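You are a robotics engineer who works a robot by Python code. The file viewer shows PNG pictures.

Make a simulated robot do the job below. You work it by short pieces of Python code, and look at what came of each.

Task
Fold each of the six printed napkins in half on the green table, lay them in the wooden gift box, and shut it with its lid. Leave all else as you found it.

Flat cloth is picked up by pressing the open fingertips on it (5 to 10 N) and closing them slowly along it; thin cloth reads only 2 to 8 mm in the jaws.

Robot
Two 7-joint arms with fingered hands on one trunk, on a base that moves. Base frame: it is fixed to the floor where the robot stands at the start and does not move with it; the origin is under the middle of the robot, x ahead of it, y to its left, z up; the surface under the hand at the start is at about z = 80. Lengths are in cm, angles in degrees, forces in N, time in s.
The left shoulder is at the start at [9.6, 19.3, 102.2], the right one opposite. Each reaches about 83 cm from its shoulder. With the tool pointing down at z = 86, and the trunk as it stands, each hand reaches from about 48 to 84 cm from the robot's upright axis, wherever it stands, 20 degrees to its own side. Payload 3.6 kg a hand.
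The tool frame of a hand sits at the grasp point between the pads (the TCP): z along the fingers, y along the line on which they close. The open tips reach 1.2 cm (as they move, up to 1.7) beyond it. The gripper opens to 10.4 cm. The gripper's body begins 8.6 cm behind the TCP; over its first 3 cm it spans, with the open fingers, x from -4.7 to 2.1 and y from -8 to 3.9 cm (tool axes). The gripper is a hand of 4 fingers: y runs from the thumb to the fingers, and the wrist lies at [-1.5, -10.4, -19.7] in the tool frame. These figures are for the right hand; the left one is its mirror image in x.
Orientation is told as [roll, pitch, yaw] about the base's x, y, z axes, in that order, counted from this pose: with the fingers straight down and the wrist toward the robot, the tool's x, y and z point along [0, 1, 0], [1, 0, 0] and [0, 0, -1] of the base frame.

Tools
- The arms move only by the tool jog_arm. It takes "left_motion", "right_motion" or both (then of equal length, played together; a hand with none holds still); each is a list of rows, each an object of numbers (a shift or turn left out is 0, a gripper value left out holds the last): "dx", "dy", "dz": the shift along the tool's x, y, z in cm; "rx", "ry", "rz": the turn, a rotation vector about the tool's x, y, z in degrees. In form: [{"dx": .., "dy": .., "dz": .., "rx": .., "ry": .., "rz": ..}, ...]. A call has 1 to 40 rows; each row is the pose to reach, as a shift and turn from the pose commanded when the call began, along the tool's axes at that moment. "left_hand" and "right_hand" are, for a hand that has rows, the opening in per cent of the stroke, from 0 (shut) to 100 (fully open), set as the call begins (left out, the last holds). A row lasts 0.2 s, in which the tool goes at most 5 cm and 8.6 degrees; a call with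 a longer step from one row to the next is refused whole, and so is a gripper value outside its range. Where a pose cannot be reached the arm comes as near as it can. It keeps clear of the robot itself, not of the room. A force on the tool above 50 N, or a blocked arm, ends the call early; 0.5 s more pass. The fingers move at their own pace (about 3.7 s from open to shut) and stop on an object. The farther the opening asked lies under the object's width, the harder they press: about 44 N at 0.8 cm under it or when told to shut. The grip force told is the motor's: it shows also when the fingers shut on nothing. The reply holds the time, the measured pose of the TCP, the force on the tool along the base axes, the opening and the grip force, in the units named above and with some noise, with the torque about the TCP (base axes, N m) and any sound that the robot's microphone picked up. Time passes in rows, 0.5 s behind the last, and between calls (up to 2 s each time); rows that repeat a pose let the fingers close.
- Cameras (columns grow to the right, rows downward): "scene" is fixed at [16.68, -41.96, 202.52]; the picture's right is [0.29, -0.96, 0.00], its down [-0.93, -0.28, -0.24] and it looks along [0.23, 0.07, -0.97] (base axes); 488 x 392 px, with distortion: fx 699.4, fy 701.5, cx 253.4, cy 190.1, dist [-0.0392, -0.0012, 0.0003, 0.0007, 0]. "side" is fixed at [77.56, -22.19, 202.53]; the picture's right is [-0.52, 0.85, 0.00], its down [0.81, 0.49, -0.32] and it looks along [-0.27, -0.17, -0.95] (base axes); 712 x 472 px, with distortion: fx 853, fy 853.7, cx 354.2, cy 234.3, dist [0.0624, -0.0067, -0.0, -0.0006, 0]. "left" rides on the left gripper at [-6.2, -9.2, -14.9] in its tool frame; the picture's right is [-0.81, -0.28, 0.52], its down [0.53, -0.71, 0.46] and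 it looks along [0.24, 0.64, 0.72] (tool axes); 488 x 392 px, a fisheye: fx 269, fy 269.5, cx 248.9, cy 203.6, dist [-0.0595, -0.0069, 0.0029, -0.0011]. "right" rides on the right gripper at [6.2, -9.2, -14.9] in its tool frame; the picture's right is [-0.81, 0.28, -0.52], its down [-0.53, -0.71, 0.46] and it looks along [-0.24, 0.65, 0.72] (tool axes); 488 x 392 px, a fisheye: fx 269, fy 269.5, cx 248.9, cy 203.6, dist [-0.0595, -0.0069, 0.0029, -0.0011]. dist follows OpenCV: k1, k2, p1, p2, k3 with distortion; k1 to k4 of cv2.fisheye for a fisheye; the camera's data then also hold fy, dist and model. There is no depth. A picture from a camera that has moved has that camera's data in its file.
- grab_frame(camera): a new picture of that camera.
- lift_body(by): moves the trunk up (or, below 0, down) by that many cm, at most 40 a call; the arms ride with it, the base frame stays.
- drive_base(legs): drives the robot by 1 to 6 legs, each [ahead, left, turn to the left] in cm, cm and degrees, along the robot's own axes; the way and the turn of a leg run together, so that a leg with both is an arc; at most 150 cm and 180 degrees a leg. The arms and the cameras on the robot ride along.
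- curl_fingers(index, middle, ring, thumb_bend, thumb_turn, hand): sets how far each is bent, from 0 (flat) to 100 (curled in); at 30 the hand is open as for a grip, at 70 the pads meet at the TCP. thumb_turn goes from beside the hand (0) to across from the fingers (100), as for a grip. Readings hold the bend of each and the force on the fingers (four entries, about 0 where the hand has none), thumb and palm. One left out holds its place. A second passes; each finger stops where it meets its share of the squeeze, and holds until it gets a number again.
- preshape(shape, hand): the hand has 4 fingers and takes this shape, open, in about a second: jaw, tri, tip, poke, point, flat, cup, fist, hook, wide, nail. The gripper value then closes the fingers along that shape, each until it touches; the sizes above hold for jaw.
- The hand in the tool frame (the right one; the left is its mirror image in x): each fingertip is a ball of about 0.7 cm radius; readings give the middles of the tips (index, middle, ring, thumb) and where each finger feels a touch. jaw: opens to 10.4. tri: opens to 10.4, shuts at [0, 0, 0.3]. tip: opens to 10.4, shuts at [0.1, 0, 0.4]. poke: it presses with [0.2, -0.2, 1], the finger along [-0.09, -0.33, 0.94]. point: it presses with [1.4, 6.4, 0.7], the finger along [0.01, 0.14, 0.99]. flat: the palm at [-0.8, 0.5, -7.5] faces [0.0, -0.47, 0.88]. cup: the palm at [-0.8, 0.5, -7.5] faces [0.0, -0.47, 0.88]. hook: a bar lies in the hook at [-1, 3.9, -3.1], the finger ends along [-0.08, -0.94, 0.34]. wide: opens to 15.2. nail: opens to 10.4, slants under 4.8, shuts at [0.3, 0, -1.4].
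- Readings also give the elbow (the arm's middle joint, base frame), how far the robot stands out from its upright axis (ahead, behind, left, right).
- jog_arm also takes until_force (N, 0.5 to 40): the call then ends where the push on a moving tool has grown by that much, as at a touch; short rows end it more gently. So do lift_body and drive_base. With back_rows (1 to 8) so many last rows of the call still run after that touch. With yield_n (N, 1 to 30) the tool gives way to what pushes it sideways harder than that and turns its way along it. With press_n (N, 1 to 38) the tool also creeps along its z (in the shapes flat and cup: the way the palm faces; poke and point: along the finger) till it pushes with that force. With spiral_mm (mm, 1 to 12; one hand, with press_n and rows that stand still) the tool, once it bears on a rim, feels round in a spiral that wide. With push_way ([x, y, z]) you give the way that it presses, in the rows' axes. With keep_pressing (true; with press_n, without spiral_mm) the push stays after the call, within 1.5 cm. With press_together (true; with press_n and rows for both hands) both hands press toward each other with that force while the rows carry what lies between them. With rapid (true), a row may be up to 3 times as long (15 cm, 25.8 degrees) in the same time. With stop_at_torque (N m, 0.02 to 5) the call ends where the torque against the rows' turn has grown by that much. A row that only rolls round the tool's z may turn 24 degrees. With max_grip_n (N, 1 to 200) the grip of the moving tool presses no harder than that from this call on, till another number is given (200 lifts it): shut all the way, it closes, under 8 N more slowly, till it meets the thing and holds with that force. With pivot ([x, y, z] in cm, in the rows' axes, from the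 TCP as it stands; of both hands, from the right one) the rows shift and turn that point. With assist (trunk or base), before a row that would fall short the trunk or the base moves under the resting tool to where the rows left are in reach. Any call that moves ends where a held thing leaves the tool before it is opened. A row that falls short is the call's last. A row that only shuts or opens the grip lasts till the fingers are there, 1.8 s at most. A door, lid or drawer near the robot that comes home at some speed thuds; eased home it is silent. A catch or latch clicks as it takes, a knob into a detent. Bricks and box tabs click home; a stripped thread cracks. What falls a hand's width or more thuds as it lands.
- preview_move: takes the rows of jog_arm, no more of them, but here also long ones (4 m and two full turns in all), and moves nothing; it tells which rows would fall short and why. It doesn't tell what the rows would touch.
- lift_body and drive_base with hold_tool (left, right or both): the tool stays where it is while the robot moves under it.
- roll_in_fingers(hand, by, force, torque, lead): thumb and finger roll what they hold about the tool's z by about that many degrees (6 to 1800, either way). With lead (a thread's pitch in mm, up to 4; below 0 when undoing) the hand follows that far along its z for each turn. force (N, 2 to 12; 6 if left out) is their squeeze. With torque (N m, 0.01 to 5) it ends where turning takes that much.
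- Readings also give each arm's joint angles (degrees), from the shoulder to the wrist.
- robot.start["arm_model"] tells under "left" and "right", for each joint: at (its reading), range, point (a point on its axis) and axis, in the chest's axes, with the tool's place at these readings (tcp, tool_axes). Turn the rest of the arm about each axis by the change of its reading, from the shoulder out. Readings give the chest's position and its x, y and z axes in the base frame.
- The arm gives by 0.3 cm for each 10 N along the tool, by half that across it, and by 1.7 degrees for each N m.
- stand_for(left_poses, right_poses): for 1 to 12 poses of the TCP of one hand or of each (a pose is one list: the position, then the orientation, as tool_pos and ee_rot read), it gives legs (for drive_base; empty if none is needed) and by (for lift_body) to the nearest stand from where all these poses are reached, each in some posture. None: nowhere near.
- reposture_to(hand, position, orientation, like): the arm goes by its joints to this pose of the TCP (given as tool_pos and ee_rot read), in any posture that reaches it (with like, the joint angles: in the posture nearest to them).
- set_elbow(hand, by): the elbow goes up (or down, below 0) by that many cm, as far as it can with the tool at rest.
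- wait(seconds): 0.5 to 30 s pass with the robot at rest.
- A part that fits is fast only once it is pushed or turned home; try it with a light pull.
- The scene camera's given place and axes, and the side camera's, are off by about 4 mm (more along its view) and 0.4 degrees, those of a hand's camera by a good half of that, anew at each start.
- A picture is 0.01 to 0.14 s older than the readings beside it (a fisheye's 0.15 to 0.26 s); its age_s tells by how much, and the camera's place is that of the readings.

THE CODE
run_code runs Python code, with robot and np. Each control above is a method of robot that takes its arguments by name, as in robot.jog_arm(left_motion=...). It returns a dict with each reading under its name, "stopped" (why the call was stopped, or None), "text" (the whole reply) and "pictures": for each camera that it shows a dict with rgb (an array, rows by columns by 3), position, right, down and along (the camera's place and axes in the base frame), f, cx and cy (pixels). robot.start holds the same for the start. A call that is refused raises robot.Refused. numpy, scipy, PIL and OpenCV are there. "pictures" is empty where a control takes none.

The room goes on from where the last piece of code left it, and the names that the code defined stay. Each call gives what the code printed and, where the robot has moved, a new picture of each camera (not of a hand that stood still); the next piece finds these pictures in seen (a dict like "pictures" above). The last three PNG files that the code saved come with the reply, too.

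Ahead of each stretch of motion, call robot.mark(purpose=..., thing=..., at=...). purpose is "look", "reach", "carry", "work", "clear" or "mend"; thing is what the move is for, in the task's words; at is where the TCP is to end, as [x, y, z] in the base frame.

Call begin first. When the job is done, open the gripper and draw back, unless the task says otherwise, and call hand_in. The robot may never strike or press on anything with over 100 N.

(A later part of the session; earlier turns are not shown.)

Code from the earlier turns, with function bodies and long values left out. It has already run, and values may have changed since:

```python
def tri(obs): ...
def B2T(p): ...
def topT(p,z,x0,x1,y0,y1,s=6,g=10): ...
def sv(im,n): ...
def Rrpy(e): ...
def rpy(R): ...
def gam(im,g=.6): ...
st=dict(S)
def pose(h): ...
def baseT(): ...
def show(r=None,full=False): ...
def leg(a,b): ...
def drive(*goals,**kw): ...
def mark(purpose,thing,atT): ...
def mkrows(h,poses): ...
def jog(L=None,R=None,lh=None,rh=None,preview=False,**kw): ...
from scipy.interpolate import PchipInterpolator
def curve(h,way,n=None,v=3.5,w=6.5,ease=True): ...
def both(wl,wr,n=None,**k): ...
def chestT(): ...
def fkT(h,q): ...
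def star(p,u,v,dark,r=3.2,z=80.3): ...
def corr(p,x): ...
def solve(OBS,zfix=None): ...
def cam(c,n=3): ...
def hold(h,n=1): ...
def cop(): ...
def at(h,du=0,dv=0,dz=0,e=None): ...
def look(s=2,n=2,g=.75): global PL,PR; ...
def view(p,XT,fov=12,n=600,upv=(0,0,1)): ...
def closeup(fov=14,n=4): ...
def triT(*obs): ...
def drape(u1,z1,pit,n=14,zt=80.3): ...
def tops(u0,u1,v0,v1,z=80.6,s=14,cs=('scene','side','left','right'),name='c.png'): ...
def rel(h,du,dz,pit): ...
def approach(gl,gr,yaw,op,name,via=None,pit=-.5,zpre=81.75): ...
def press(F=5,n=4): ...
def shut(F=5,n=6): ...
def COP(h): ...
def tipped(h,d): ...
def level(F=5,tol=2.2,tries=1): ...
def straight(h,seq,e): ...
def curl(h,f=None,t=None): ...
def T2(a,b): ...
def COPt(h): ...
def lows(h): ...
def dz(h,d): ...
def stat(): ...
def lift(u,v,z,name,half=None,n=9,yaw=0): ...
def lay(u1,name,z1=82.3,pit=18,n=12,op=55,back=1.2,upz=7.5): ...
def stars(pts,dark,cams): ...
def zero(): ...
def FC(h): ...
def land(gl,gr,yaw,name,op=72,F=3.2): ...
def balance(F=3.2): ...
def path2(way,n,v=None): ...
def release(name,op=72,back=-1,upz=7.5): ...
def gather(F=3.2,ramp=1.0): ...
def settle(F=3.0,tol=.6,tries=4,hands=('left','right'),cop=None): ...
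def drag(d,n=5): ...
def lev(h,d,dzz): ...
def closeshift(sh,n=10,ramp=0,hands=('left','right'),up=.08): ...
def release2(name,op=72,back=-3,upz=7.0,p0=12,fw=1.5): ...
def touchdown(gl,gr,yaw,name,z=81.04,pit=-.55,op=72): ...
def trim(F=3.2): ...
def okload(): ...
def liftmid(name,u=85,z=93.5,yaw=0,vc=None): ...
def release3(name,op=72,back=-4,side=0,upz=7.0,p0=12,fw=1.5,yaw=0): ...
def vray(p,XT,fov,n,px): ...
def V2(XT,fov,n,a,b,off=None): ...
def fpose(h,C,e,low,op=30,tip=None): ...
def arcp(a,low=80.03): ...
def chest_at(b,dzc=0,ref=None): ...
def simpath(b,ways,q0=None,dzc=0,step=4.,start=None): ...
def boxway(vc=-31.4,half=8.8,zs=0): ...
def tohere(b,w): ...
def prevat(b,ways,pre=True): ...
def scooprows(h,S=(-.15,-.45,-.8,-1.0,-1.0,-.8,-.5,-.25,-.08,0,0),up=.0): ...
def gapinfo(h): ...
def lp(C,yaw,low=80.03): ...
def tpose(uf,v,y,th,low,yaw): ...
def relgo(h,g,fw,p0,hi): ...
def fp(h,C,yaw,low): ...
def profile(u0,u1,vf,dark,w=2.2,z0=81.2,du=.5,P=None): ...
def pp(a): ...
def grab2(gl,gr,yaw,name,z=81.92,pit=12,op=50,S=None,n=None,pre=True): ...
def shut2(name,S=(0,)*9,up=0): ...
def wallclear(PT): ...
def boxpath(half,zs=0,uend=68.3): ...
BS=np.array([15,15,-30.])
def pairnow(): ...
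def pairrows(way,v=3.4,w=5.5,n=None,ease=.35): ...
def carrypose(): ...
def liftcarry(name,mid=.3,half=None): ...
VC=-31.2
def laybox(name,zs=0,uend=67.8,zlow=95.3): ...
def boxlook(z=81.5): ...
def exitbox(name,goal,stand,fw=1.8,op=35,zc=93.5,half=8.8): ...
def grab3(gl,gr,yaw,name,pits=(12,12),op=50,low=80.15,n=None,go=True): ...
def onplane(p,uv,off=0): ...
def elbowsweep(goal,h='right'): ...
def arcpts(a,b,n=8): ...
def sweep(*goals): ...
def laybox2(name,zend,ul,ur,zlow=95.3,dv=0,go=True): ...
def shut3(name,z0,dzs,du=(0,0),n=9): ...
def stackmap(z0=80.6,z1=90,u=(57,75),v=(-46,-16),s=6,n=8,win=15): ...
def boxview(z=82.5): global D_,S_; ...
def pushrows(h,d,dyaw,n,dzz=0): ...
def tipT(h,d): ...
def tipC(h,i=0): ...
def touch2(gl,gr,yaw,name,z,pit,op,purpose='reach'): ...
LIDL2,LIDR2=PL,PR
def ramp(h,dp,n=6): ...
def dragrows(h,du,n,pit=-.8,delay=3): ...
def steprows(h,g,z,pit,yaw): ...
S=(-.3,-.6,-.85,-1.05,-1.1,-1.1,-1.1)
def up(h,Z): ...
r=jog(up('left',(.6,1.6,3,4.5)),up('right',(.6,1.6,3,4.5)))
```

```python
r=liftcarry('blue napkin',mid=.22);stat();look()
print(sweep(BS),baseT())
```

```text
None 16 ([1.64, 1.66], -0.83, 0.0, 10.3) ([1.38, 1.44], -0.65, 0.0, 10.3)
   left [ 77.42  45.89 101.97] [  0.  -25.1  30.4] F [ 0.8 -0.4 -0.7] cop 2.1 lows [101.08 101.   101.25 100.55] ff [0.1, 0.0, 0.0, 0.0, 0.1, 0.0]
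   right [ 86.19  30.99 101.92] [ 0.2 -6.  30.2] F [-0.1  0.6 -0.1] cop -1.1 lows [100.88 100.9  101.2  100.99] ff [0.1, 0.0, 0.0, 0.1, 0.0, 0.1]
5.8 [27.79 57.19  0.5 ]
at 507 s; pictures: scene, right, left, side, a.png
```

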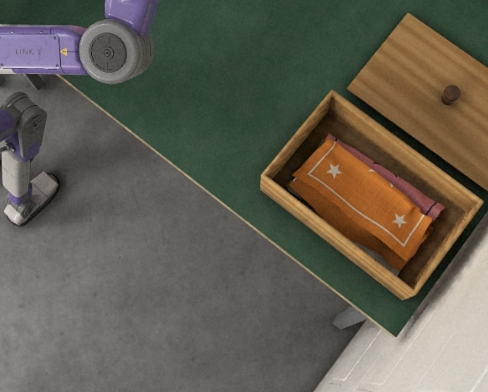

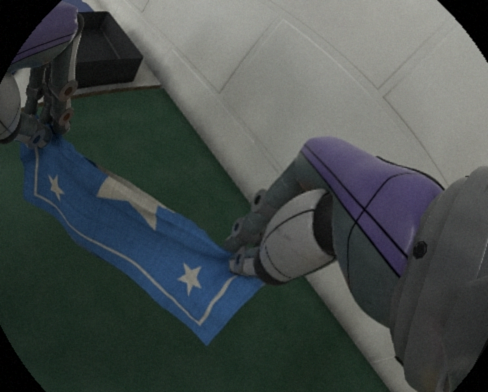

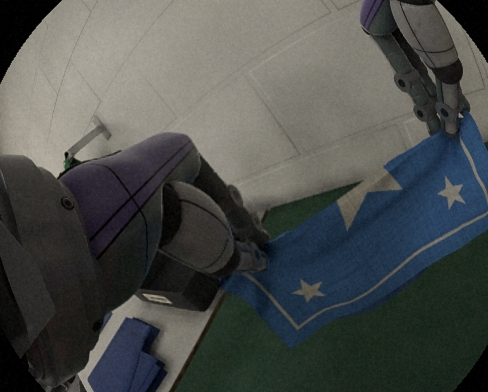

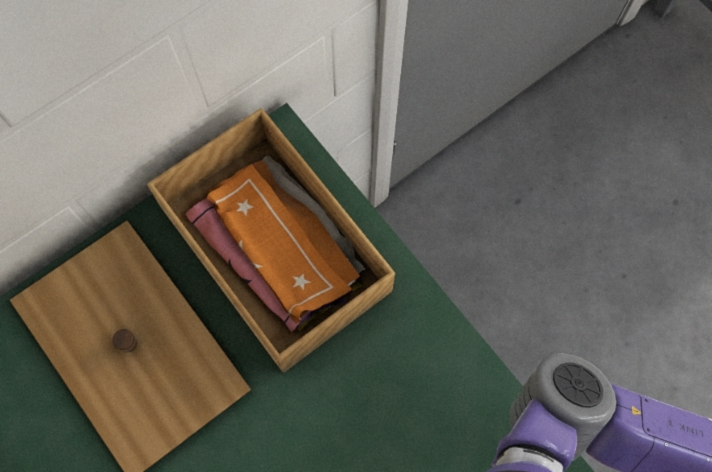

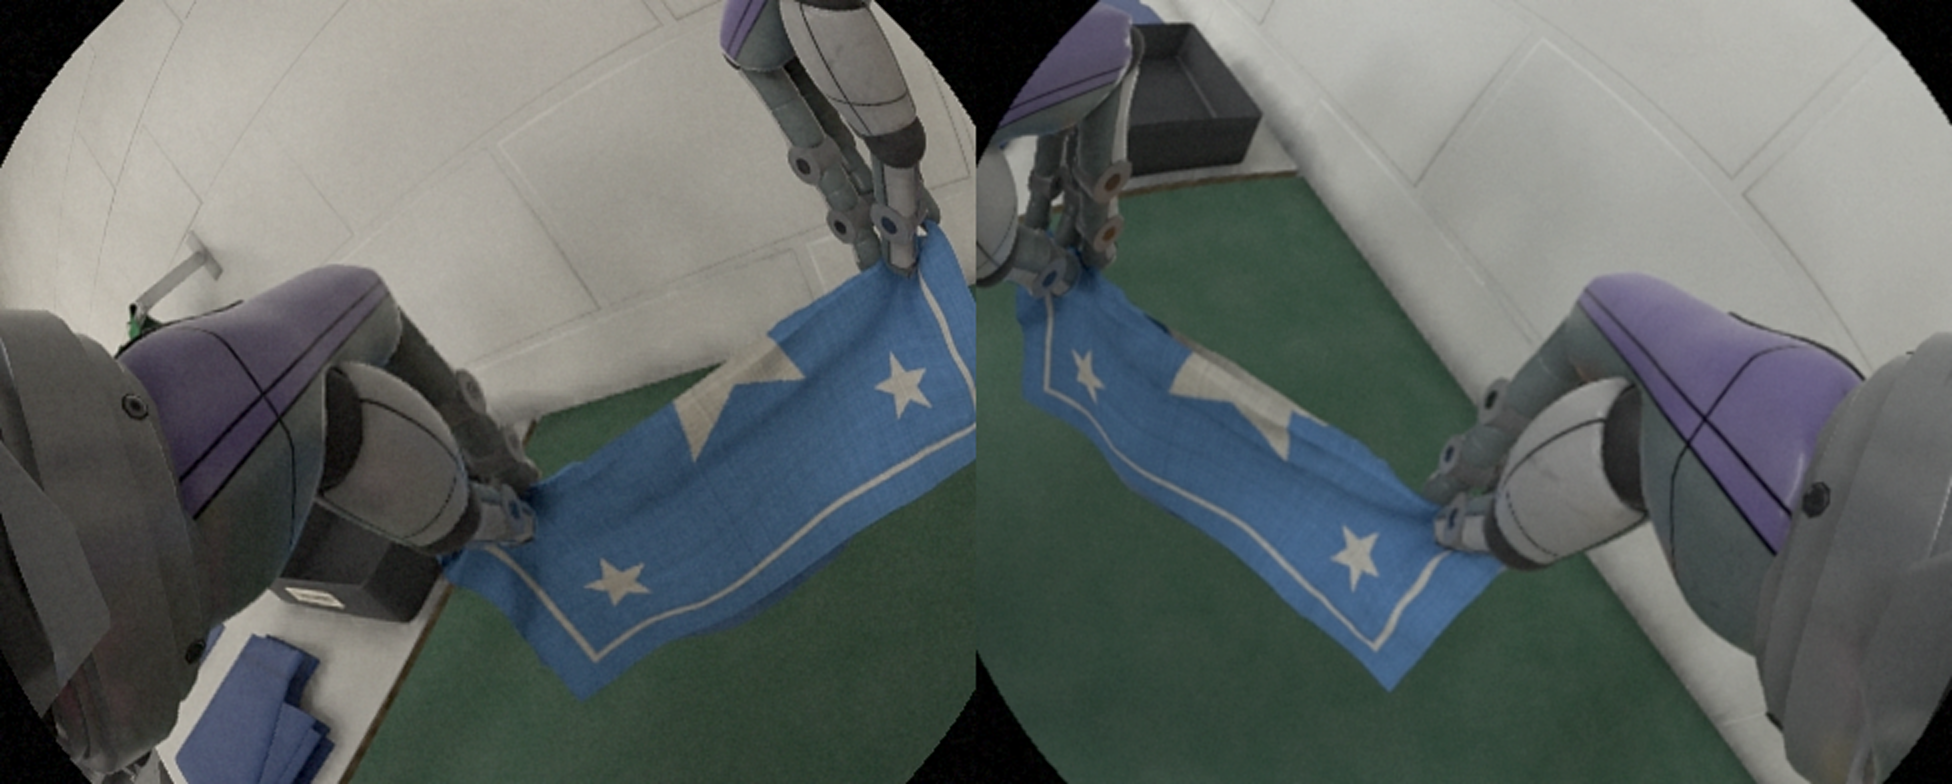

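```python
r=drive(BS);print(r['stopped'],baseT(),gapinfo('left'),gapinfo('right'));stat();look();print(pairnow())
stackmap()
```

```text
None [ 15.32  14.72 -29.9 ] ([1.64, 1.66], -0.83, 0.0, 9.7) ([1.31, 1.32], -0.53, 0.0, 9.9)
   left [ 52.11 -19.94 101.98] [ -0.  -25.    0.1] F [-0.1 -0.5 -0.5] cop 3.9 lows [101.08 101.01 101.26 100.56] ff [0.1, 0.0, 0.0, 0.0, 0.0, 0.0]
   right [ 52.18 -37.19 101.93] [ 0.2 -6.  -0.2] F [0.4 0.3 0. ] cop -3.3 lows [100.8  100.91 101.21 100.83] ff [0.1, 0.0, 0.0, 0.1, 0.1, 0.0]
[ 52.15 -28.57 101.96   0.25 -25.    -6.     8.62]
     -18  -20  -22  -24  -26  -28  -30  -32  -34  -36  -38  -40  -42  -44
 73   .    .  81.8 81.6 81.6   .  81.8 81.6 81.6 81.4 81.2   .    .    . 
 71   .    .    .    .    .    .    .    .    .    .  82.8   .  83.8 83.8
 69 85.2   .  84.4 83.6 84.0 84.6 84.6 84.0   .  84.0   .    .    .  84.8
 67 84.0 84.0 83.8 83.2 83.0   .    .    .    .    .  83.4 84.2 84.4 84.0
 65   .  83.4   .    .  82.0   .    .    .    .    .  83.6 84.0 83.8 83.6
 63 82.8 82.6 82.2 82.0 82.0 82.0 82.0 82.2 82.6   .    .    .    .    . 
 61   .  83.2 82.8 82.6 82.6 82.6 82.4 82.4 82.8   .    .    .    .    . 
 59   .    .    .    .    .    .    .  81.4   .    .    .  84.0   .    .
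at 514 s; pictures: scene, right, left, side, a.png
```

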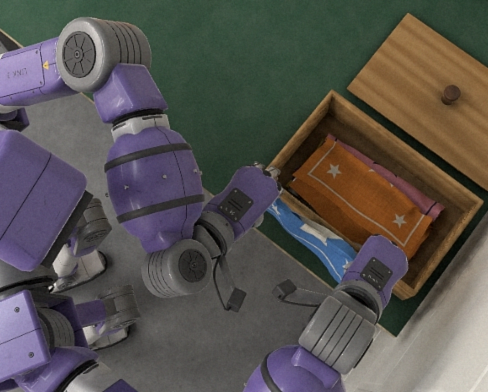

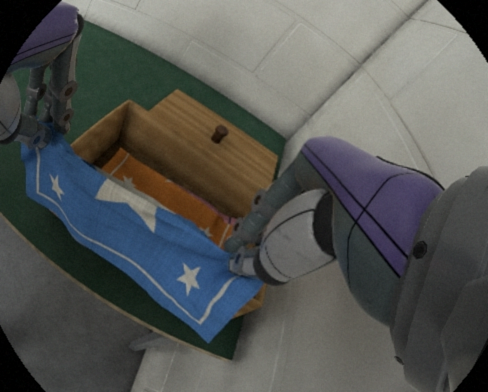

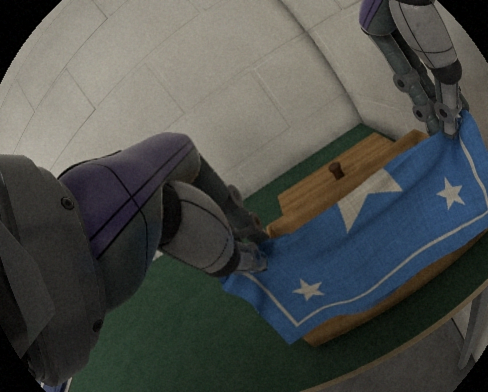

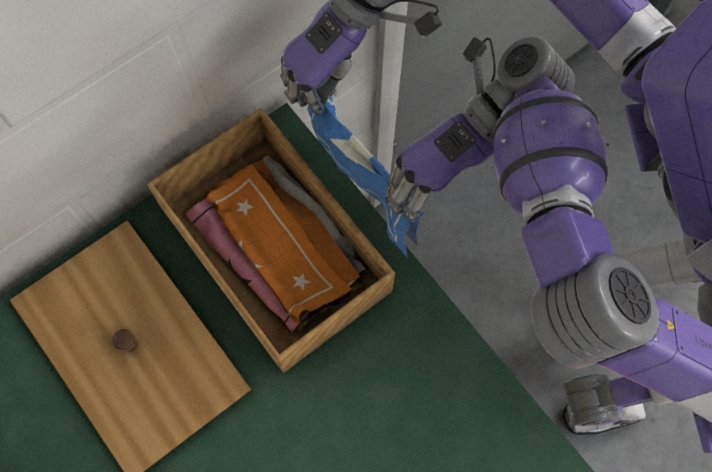

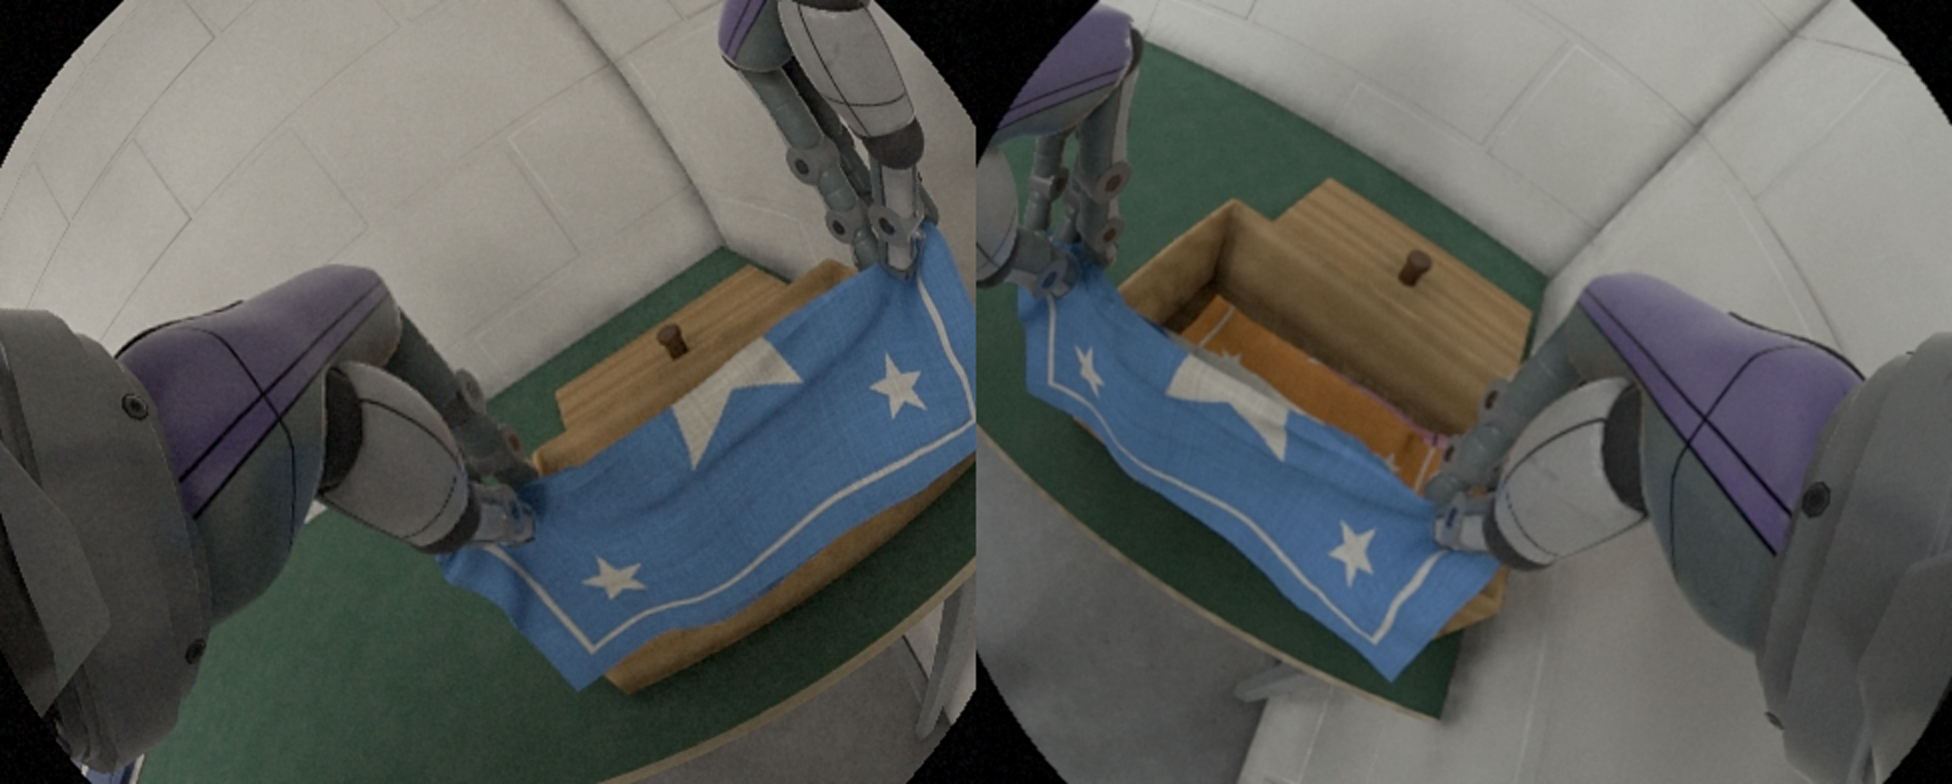

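```python
r=laybox2('blue napkin',86.0,69.3,69.3,zlow=95.3);stat()
boxlook(84)
```

```text
wall 2.6
None 14 ([1.64, 1.66], -0.83, 0.0, 10.1) ([1.31, 1.32], -0.53, 0.0, 10.2)
   left [ 69.39 -22.55  85.99] [ 0.2  2.  -0. ] F [-0.1 -0.3 -0.2] cop 1.5 lows [84.77 84.81 85.26 84.91] ff [0.1, 0.0, 0.1, 0.0, 0.1, 0.0]
   right [ 69.29 -39.84  86.01] [-0.2  1.7  0.1] F [0.2 0.6 0. ] cop -2.2 lows [84.82 84.95 85.32 84.98] ff [0.0, 0.0, 0.0, 0.1, 0.0, 0.0]
at 518 s; pictures: scene, right, left, side, a.png, c.png
```

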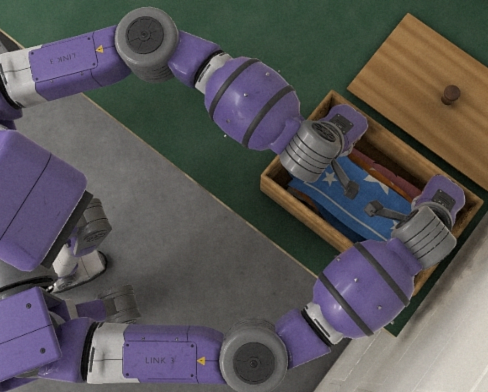

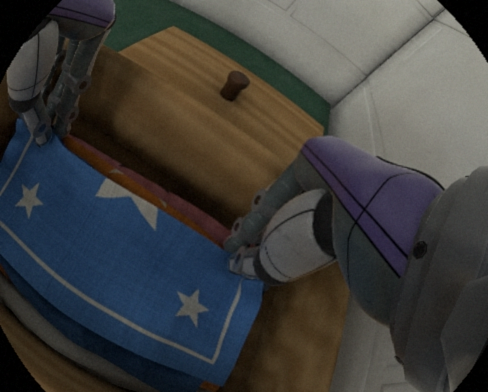

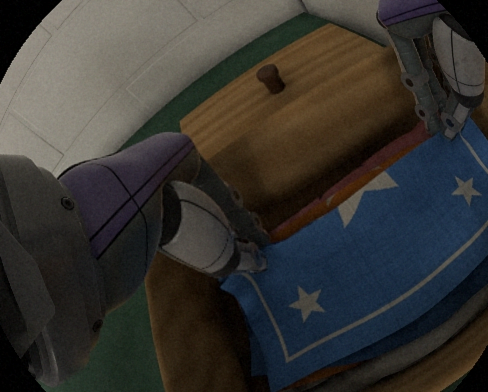

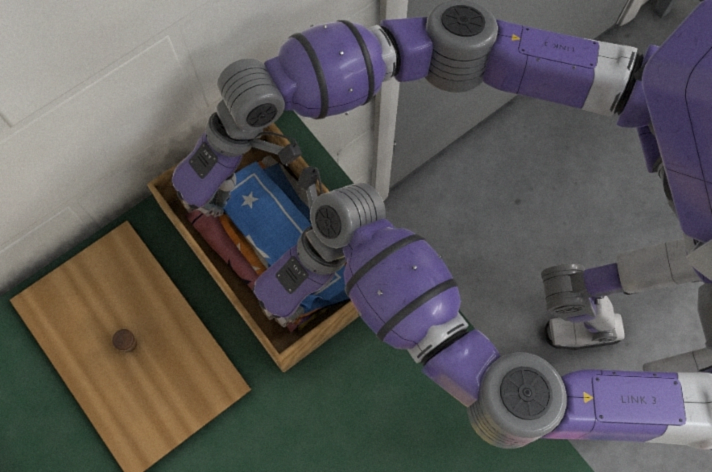

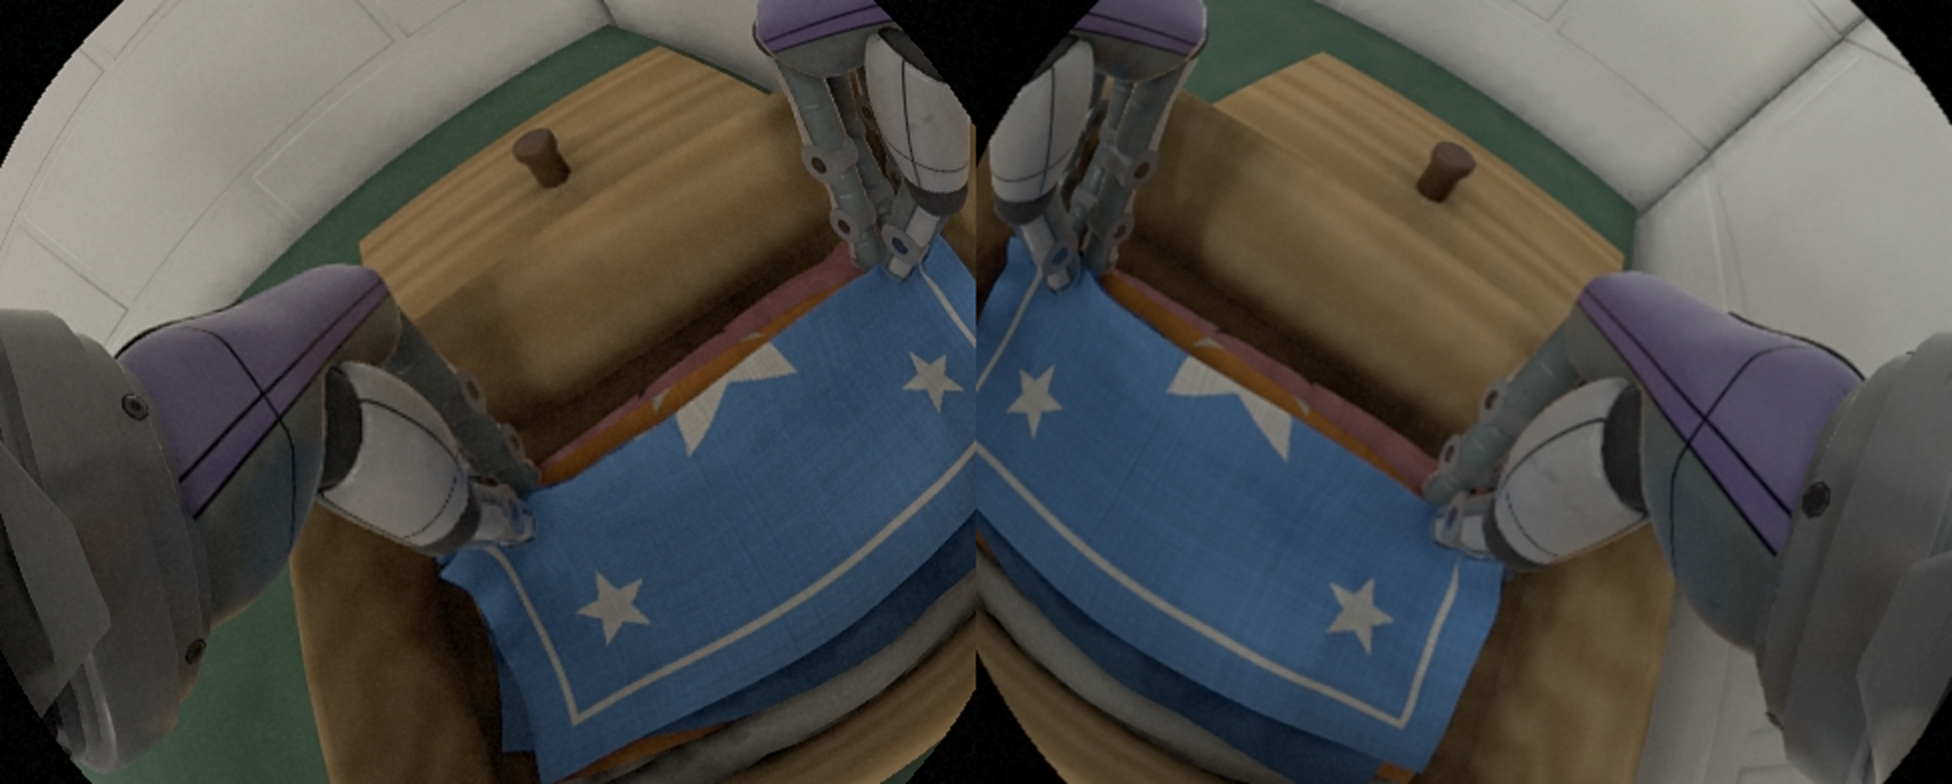

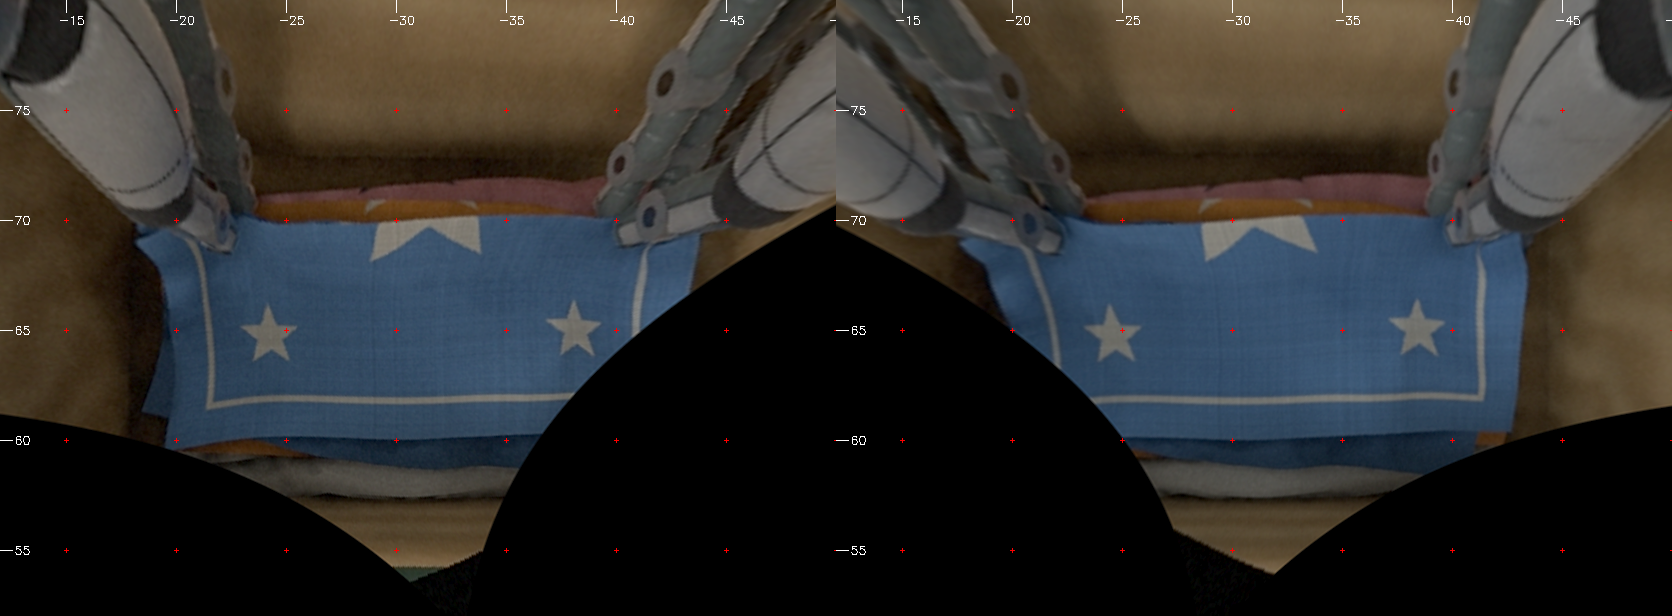

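```python
look(n=8);LIDL3,LIDR3=PL,PR
SC=cam('scene',10);SD=cam('side',10)
a=np.hstack([topT(p,81.6,77,105,-52,-12,20,5) for p in(SC,SD)]);b=np.hstack([topT(p,81.6,77,105,-52,-12,20,5) for p in(LIDL2,LIDR2)])
sv(gam(np.vstack([a,b]),.8),'c.png')
```

```text
at 518 s; pictures: a.png, c.png
```

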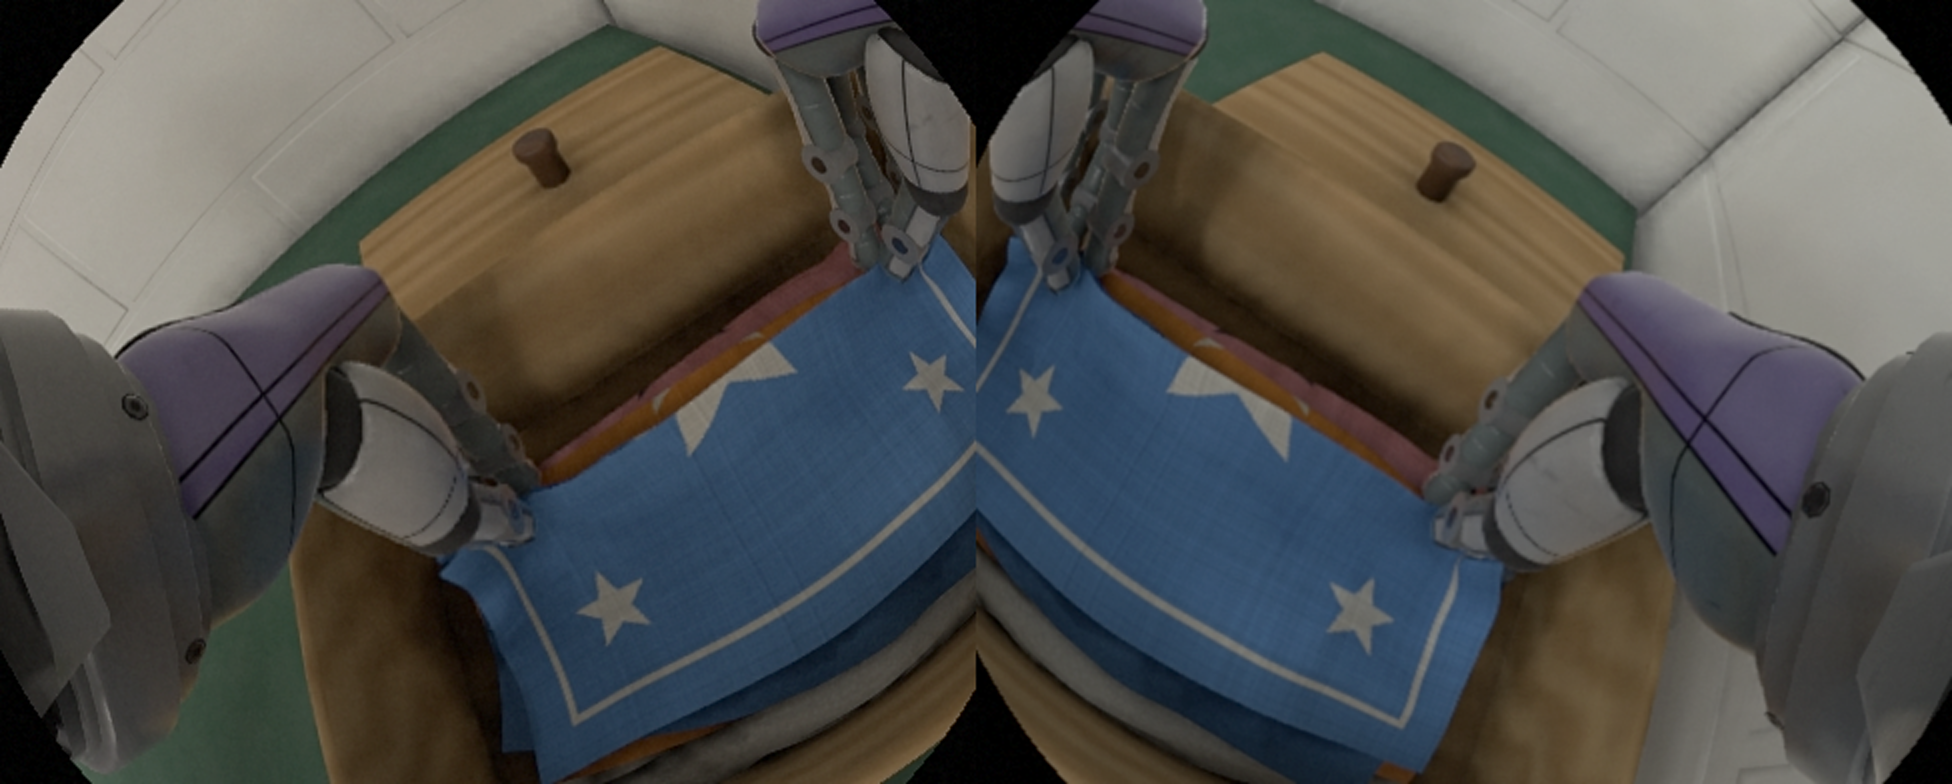

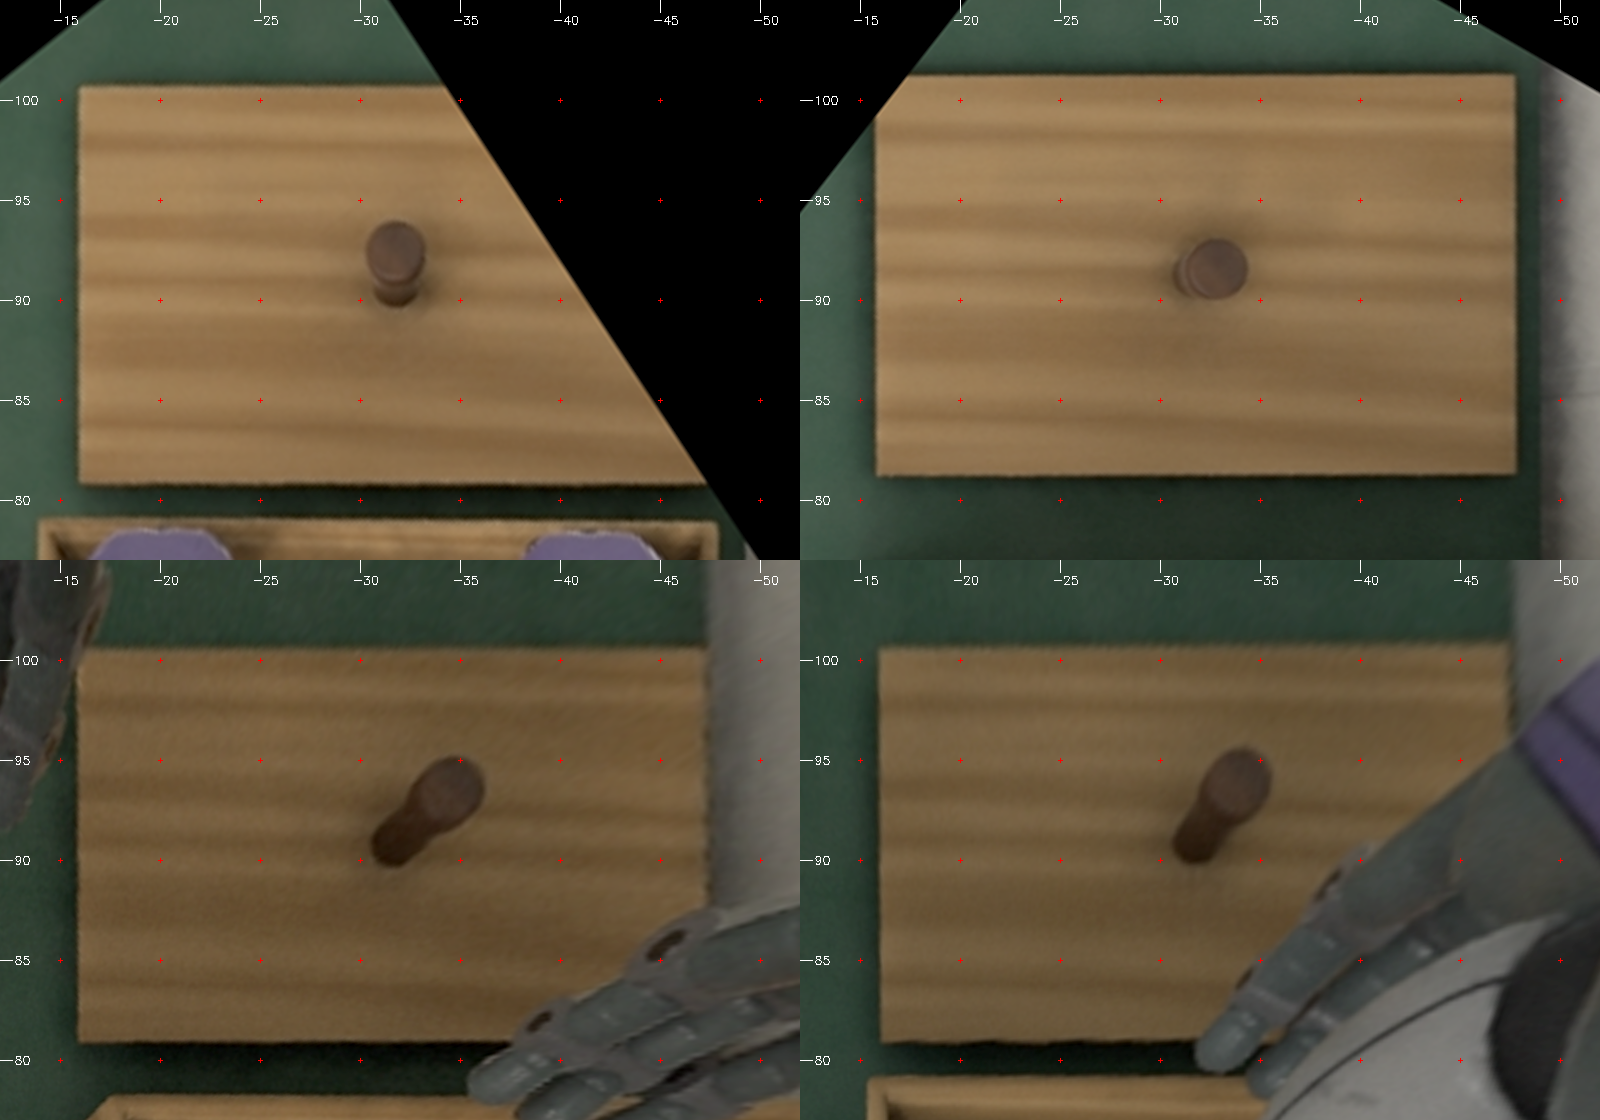

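```python
a=np.hstack([view(LIDL2,[81,-16.2,80.8],10,480),view(LIDR2,[81,-16.2,80.8],10,480),view(LIDL2,[76,-15.3,89],10,480),view(LIDR2,[76,-15.3,89],10,480)])
b=np.hstack([view(p,[90.9,-31.9,83.3],10,480) for p in(LIDL2,LIDR2,LIDL3,LIDR3)])
sv(gam(np.vstack([a,b]),.6),'c.png')
for p in(LIDL2,LIDR2,LIDL3,LIDR3): print(B2T(p['position']))
```

```text
[ 70.74 -10.1  108.63]
[ 68.45 -15.22 108.89]
[ 60.49 -28.65 101.13]
[ 60.82 -33.76 101.32]
at 518 s; pictures: c.png
```

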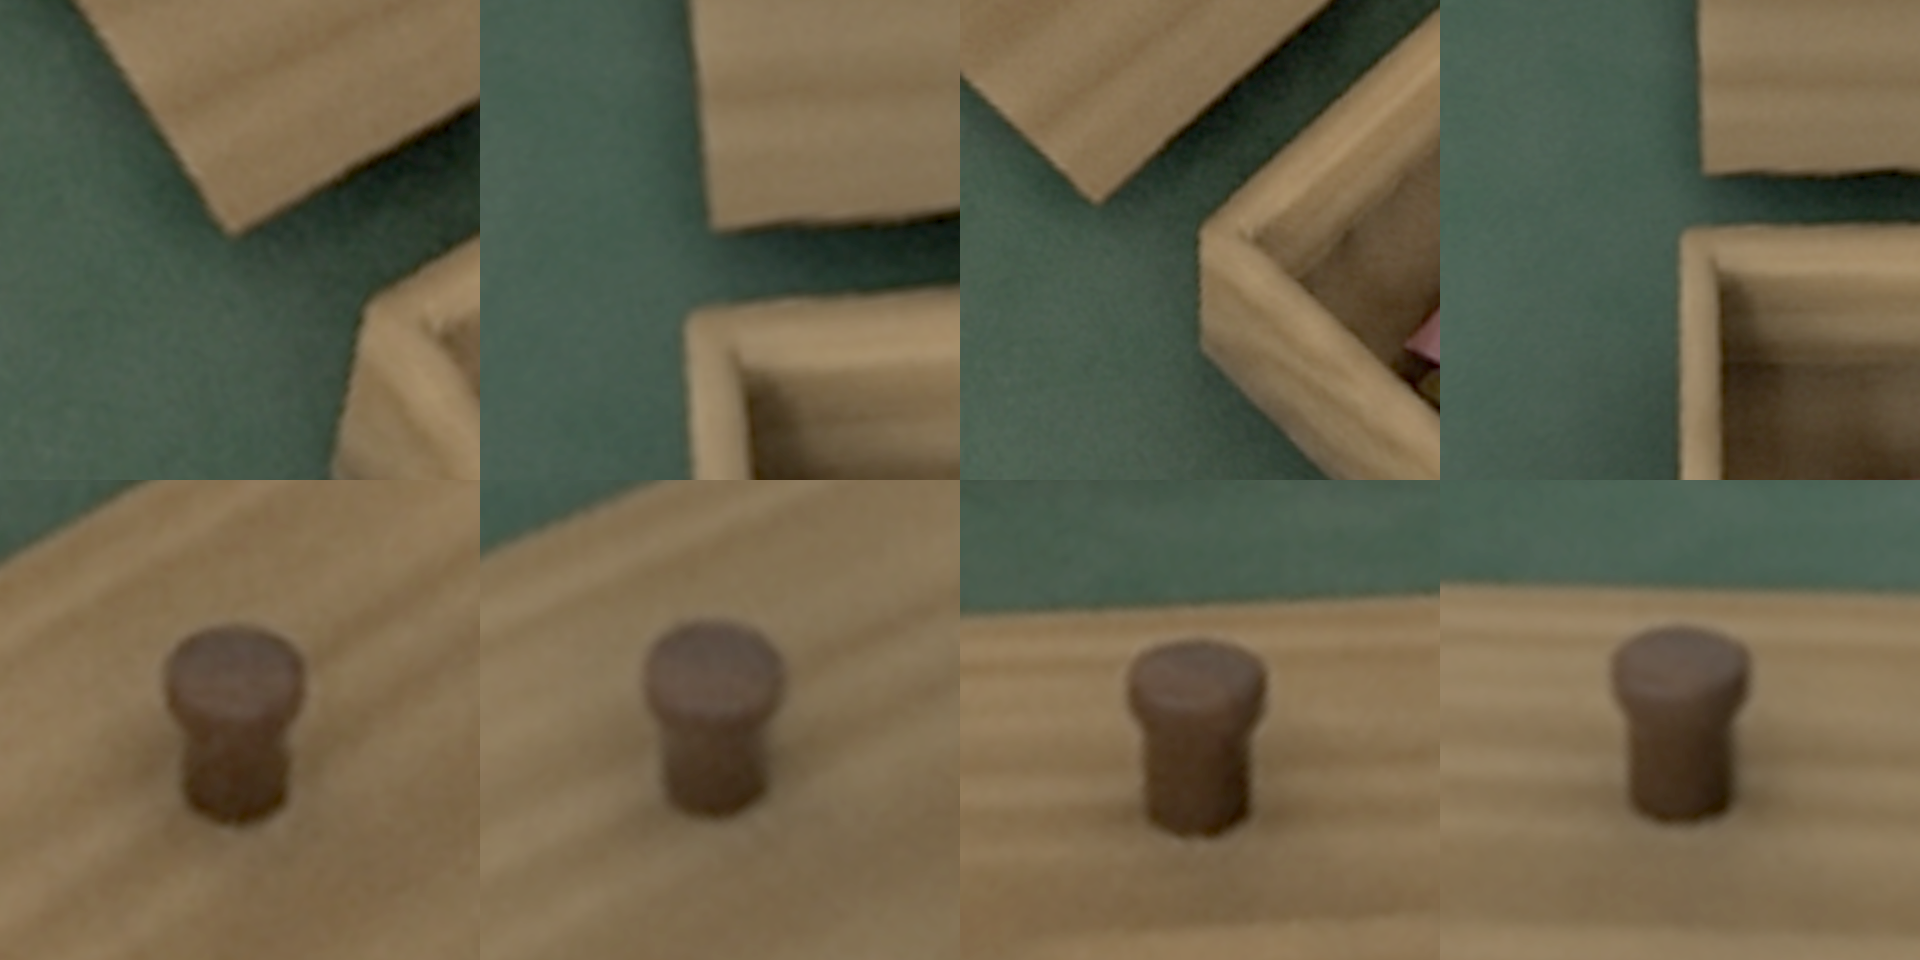

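```python
X0=[90.9,-31.9,83.3];P4=(LIDL2,LIDR2,LIDL3,LIDR3)
for pts in([(234,187),(234,182),(237,192),(240,180)],[(235,311),(234,302),(237,329),(241,315)]):
    X,e=tri([(p,vray(p,X0,10,480,q)) for p,q in zip(P4,pts)]);print(B2T(X),e)
print(baseT(),st['right_elbow'],B2T(np.array(st['right_elbow'])),B2T(np.array(st['left_elbow'])))
print({k:v for k,v in st.items() if 'stand' in k or 'chest' in k})
```

```text
[ 91.12 -31.91  84.55] [array([-0.1,  0.3]), array([-0.6,  0.8]), array([-0.5, -1.5]), array([-0.1,  0.4])]
[ 91.1  -31.9   81.18] [array([-0.2,  0. ]), array([-0.4,  0.6]), array([-0.5, -1.3]), array([-0.5,  0.6])]
[ 15.31  14.7  -29.9 ] [18.5, -41.8, 101.5] [ 32.25 -32.39 101.5 ] [ 58.18   7.77 105.5 ]
{'stands out': [79.0, 29.0, 26.0, 39.0], 'chest position': [24.62, 1.91, 103.21], 'chest axes': [[0.5042, -0.6209, -0.6002], [0.7763, 0.6303, 0.0], [0.3784, -0.466, 0.7998]]}
at 518 s; pictures: none, as the robot has not moved
```

```python
KN=np.array([91.1,-31.9]);BC=np.array([65.9,-31.2])
res=[]
for b in([24,14,-30],[24,10,-30],[24,14,-20],[25,10,-20],[26,14,-10],[26,8,-10],[22,8,-25]):
    for yaw in(-45,-30,-15,0):
        W=[[*KN,94,0,0,yaw],[*KN,83.2,0,0,yaw],[*KN,94,0,0,yaw],[*BC,94,0,0,yaw],[*BC,91.5,0,0,yaw]]
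        q0=simpath(baseT(),{'right':[[70,-39,94,0,0,0],tohere(np.array(b,float),[86,-30,94,0,0,yaw])]})['right']['q']
        o=simpath(b,{'right':W},q0={'right':q0})['right']
        print(b,yaw,'err %.2f mg %.0f wall %.1f'%(o['err'],o['mg'],wallclear(o['PT'])),'elb',o['Q'][1][3].round(0))
```

```text
[24, 14, -30] -45 err 76.01 mg 1 wall 7.9 elb 7.0
[24, 14, -30] -30 err 65.15 mg 1 wall 17.7 elb 9.0
[24, 14, -30] -15 err 3.82 mg 15 wall 3.9 elb 28.0
[24, 14, -30] 0 err 54.86 mg 1 wall 12.2 elb 33.0
[24, 10, -30] -45 err 2.57 mg 17 wall 1.9 elb 26.0
[24, 10, -30] -30 err 6.79 mg 1 wall 0.6 elb 18.0
[24, 10, -30] -15 err 73.65 mg 1 wall 1.2 elb 6.0
[24, 10, -30] 0 err 3.31 mg 10 wall -0.3 elb 28.0
[24, 14, -20] -45 err 0.02 mg 17 wall 3.8 elb 35.0
[24, 14, -20] -30 err 0.02 mg 26 wall 3.3 elb 39.0
[24, 14, -20] -15 err 0.02 mg 20 wall 3.1 elb 36.0
[24, 14, -20] 0 err 1.97 mg 1 wall 3.1 elb 3.0
[25, 10, -20] -45 err 0.02 mg 15 wall 0.8 elb 50.0
[25, 10, -20] -30 err 0.01 mg 21 wall -0.5 elb 53.0
[25, 10, -20] -15 err 0.01 mg 23 wall -0.8 elb 52.0
[25, 10, -20] 0 err 0.01 mg 27 wall -0.9 elb 46.0
[26, 14, -10] -45 err 0.01 mg 17 wall 3.9 elb 65.0
[26, 14, -10] -30 err 0.01 mg 19 wall 3.8 elb 66.0
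[26, 14, -10] -15 err 0.01 mg 22 wall 3.9 elb 64.0
[26, 14, -10] 0 err 0.01 mg 26 wall 3.8 elb 58.0
[26, 8, -10] -45 err 0.00 mg 10 wall 0.0 elb 72.0
[26, 8, -10] -30 err 0.00 mg 11 wall -1.6 elb 74.0
[26, 8, -10] -15 err 0.00 mg 13 wall -2.2 elb 73.0
[26, 8, -10] 0 err 0.00 mg 17 wall -2.2 elb 69.0
[22, 8, -25] -45 err 70.00 mg 1 wall 3.9 elb 9.0
[22, 8, -25] -30 err 69.48 mg 1 wall 1.6 elb 11.0
[22, 8, -25] -15 err 67.42 mg 1 wall -0.9 elb 11.0
[22, 8, -25] 0 err 2.66 mg 20 wall -2.1 elb 26.0
at 518 s; pictures: none, as the robot has not moved
```

```python
LS=np.array([26.5,15,-18.]);YW=-18
def exitrows(h,goal,fw=1.0,n=9):
    p,R=pose(h);seq=[(.08,0,3.5),(.3,0,1.5),(.6,.05,-1),(.85,.2,-3.5),(1,.8,-5)]
    M=[(p+[a*fw,0,b],Rrpy([0,c,0])) for a,b,c in seq]
    g=np.array(goal,float);a=np.r_[p+[fw,0,.8],0,-5,0]
    W=np.array([a,a+[-.2,0,3,0,0,0],np.r_[a[:2]+(g[:2]-a[:2])*.12,92.6,0,-5,g[5]*.25],g])
    D=np.diff(W,axis=0);d=np.maximum(np.linalg.norm(D[:,:3],axis=1)/3,np.linalg.norm(D[:,3:],axis=1)/5.5)
    s=np.r_[0,np.cumsum(d)];f=PchipInterpolator(s,W);t=np.arange(1,n+1)/n;t=t+.25*np.sin(np.pi*t)/np.pi*(2*t-.6)
    return M+[(y[:3],Rrpy(y[3:])) for y in f(np.clip(t,0,1)*s[-1])]
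gR=tohere(LS,[89.8,-27.3,94.5,0,0,YW]);gL=tohere(LS,[80,5,97,0,-8,-18]);print(np.round(gR,1),np.round(gL,1))
EL=exitrows('left',gL,n=10);ER=exitrows('right',gR,n=10)
print(jog(EL,ER,preview=True)['text'][:300])
o=simpath(baseT(),{'right':[np.r_[p,rpy(Q)] for p,Q in ER]})['right'];print('wall',wallclear(o['PT']),o['mg'])
W=[[*KN,88,0,0,YW],[*KN,83.2,0,0,YW],[*KN,94,0,0,YW],[*BC,94,0,0,YW],[*BC,91.5,0,0,YW]]
o2=simpath(LS,{'right':W},q0={'right':o['q']})['right'];print(o2['err'],o2['mg'],wallclear(o2['PT']),np.round(o2['Q'],0))
t=jog(EL[-1:]*6,ER[-1:]+[(np.array(tohere(LS,w)[:3]),Rrpy(tohere(LS,w)[3:])) for w in W],preview=True)['text'];print(t[:500])
```

```text
[ 68.5 -39.7  94.5   0.    0.  -29.9] [ 65.6  -6.1  97.    0.   -8.  -29.9]
every row is in reach
left fingertips at the last pose, as now bent (base frame): [[58.8, -30.2, 96.5], [60.1, -28.9, 96.5], [61.2, -27.4, 96.9], [58.5, -28.6, 96.4]]
right fingertips at the last pose, as now bent (base frame): [[50.6, -61.5, 94.0], [49.1, -62.6, 94.1], [47.5, -63.4, 94.5], [49.4, -
wall 3.6 35.84841565202544
0.004478824559997237 25.498291894367867 4.1 [[128.  31. -79.  52.  70. -65.  22.]
 [123.  32. -80.  54.  68. -61.  24.]
 [134.  29. -77.  47.  72. -71.  18.]
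 [133.  77. -74. 117.  78. -80.  40.]
 [130.  79. -76. 119.  75. -77.  41.]]
every row is in reach
left fingertips at the last pose, as now bent (base frame): [[58.8, -30.2, 96.5], [60.1, -28.9, 96.5], [61.2, -27.4, 96.9], [58.5, -28.6, 96.4]]
right fingertips at the last pose, as now bent (base frame): [[28.4, -51.7, 91.1], [26.9, -52.9, 91.2], [25.3, -53.6, 91.6], [27.2, -51.5, 91.3]]
at 518 s; pictures: scene, side
```

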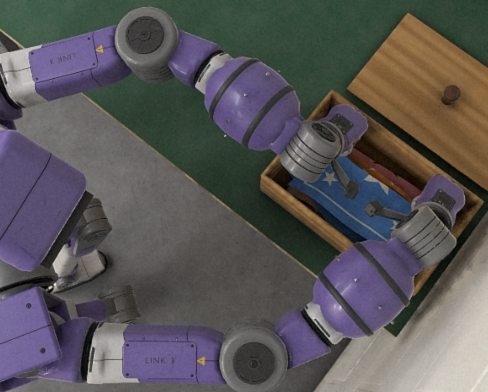

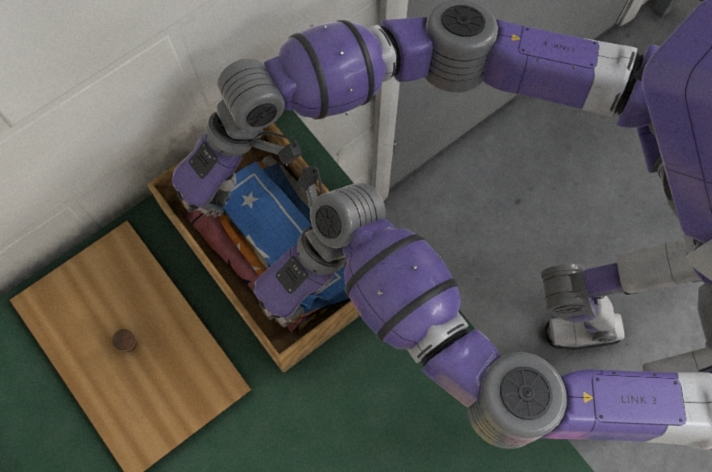

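```python
mark('clear','blue napkin',gR[:3])
r=jog(EL,ER,lh=34,rh=34,max_grip_n=10);print(r['stopped']);stat()
boxview(84.3);print(sweep(LS))
```

```text
None
   left [65.53 -6.1  96.95] [ -0.2  -8.3 -30. ] F [ 0.5  0.3 -0.3] cop -0.1 lows [96.17 96.24 96.62 95.56] ff [0.0, 0.0, 0.0, 0.0, 0.0, 0.1]
   right [ 68.55 -39.8   94.5 ] [ -0.2   0.4 -29.9] F [ 0.3  0.4 -0.3] cop 0.8 lows [93.39 93.42 93.74 93.56] ff [0.0, 0.1, 0.1, 0.0, 0.1, 0.1]
9.0
at 522 s; pictures: scene, right, left, side, a.png, c.png
```

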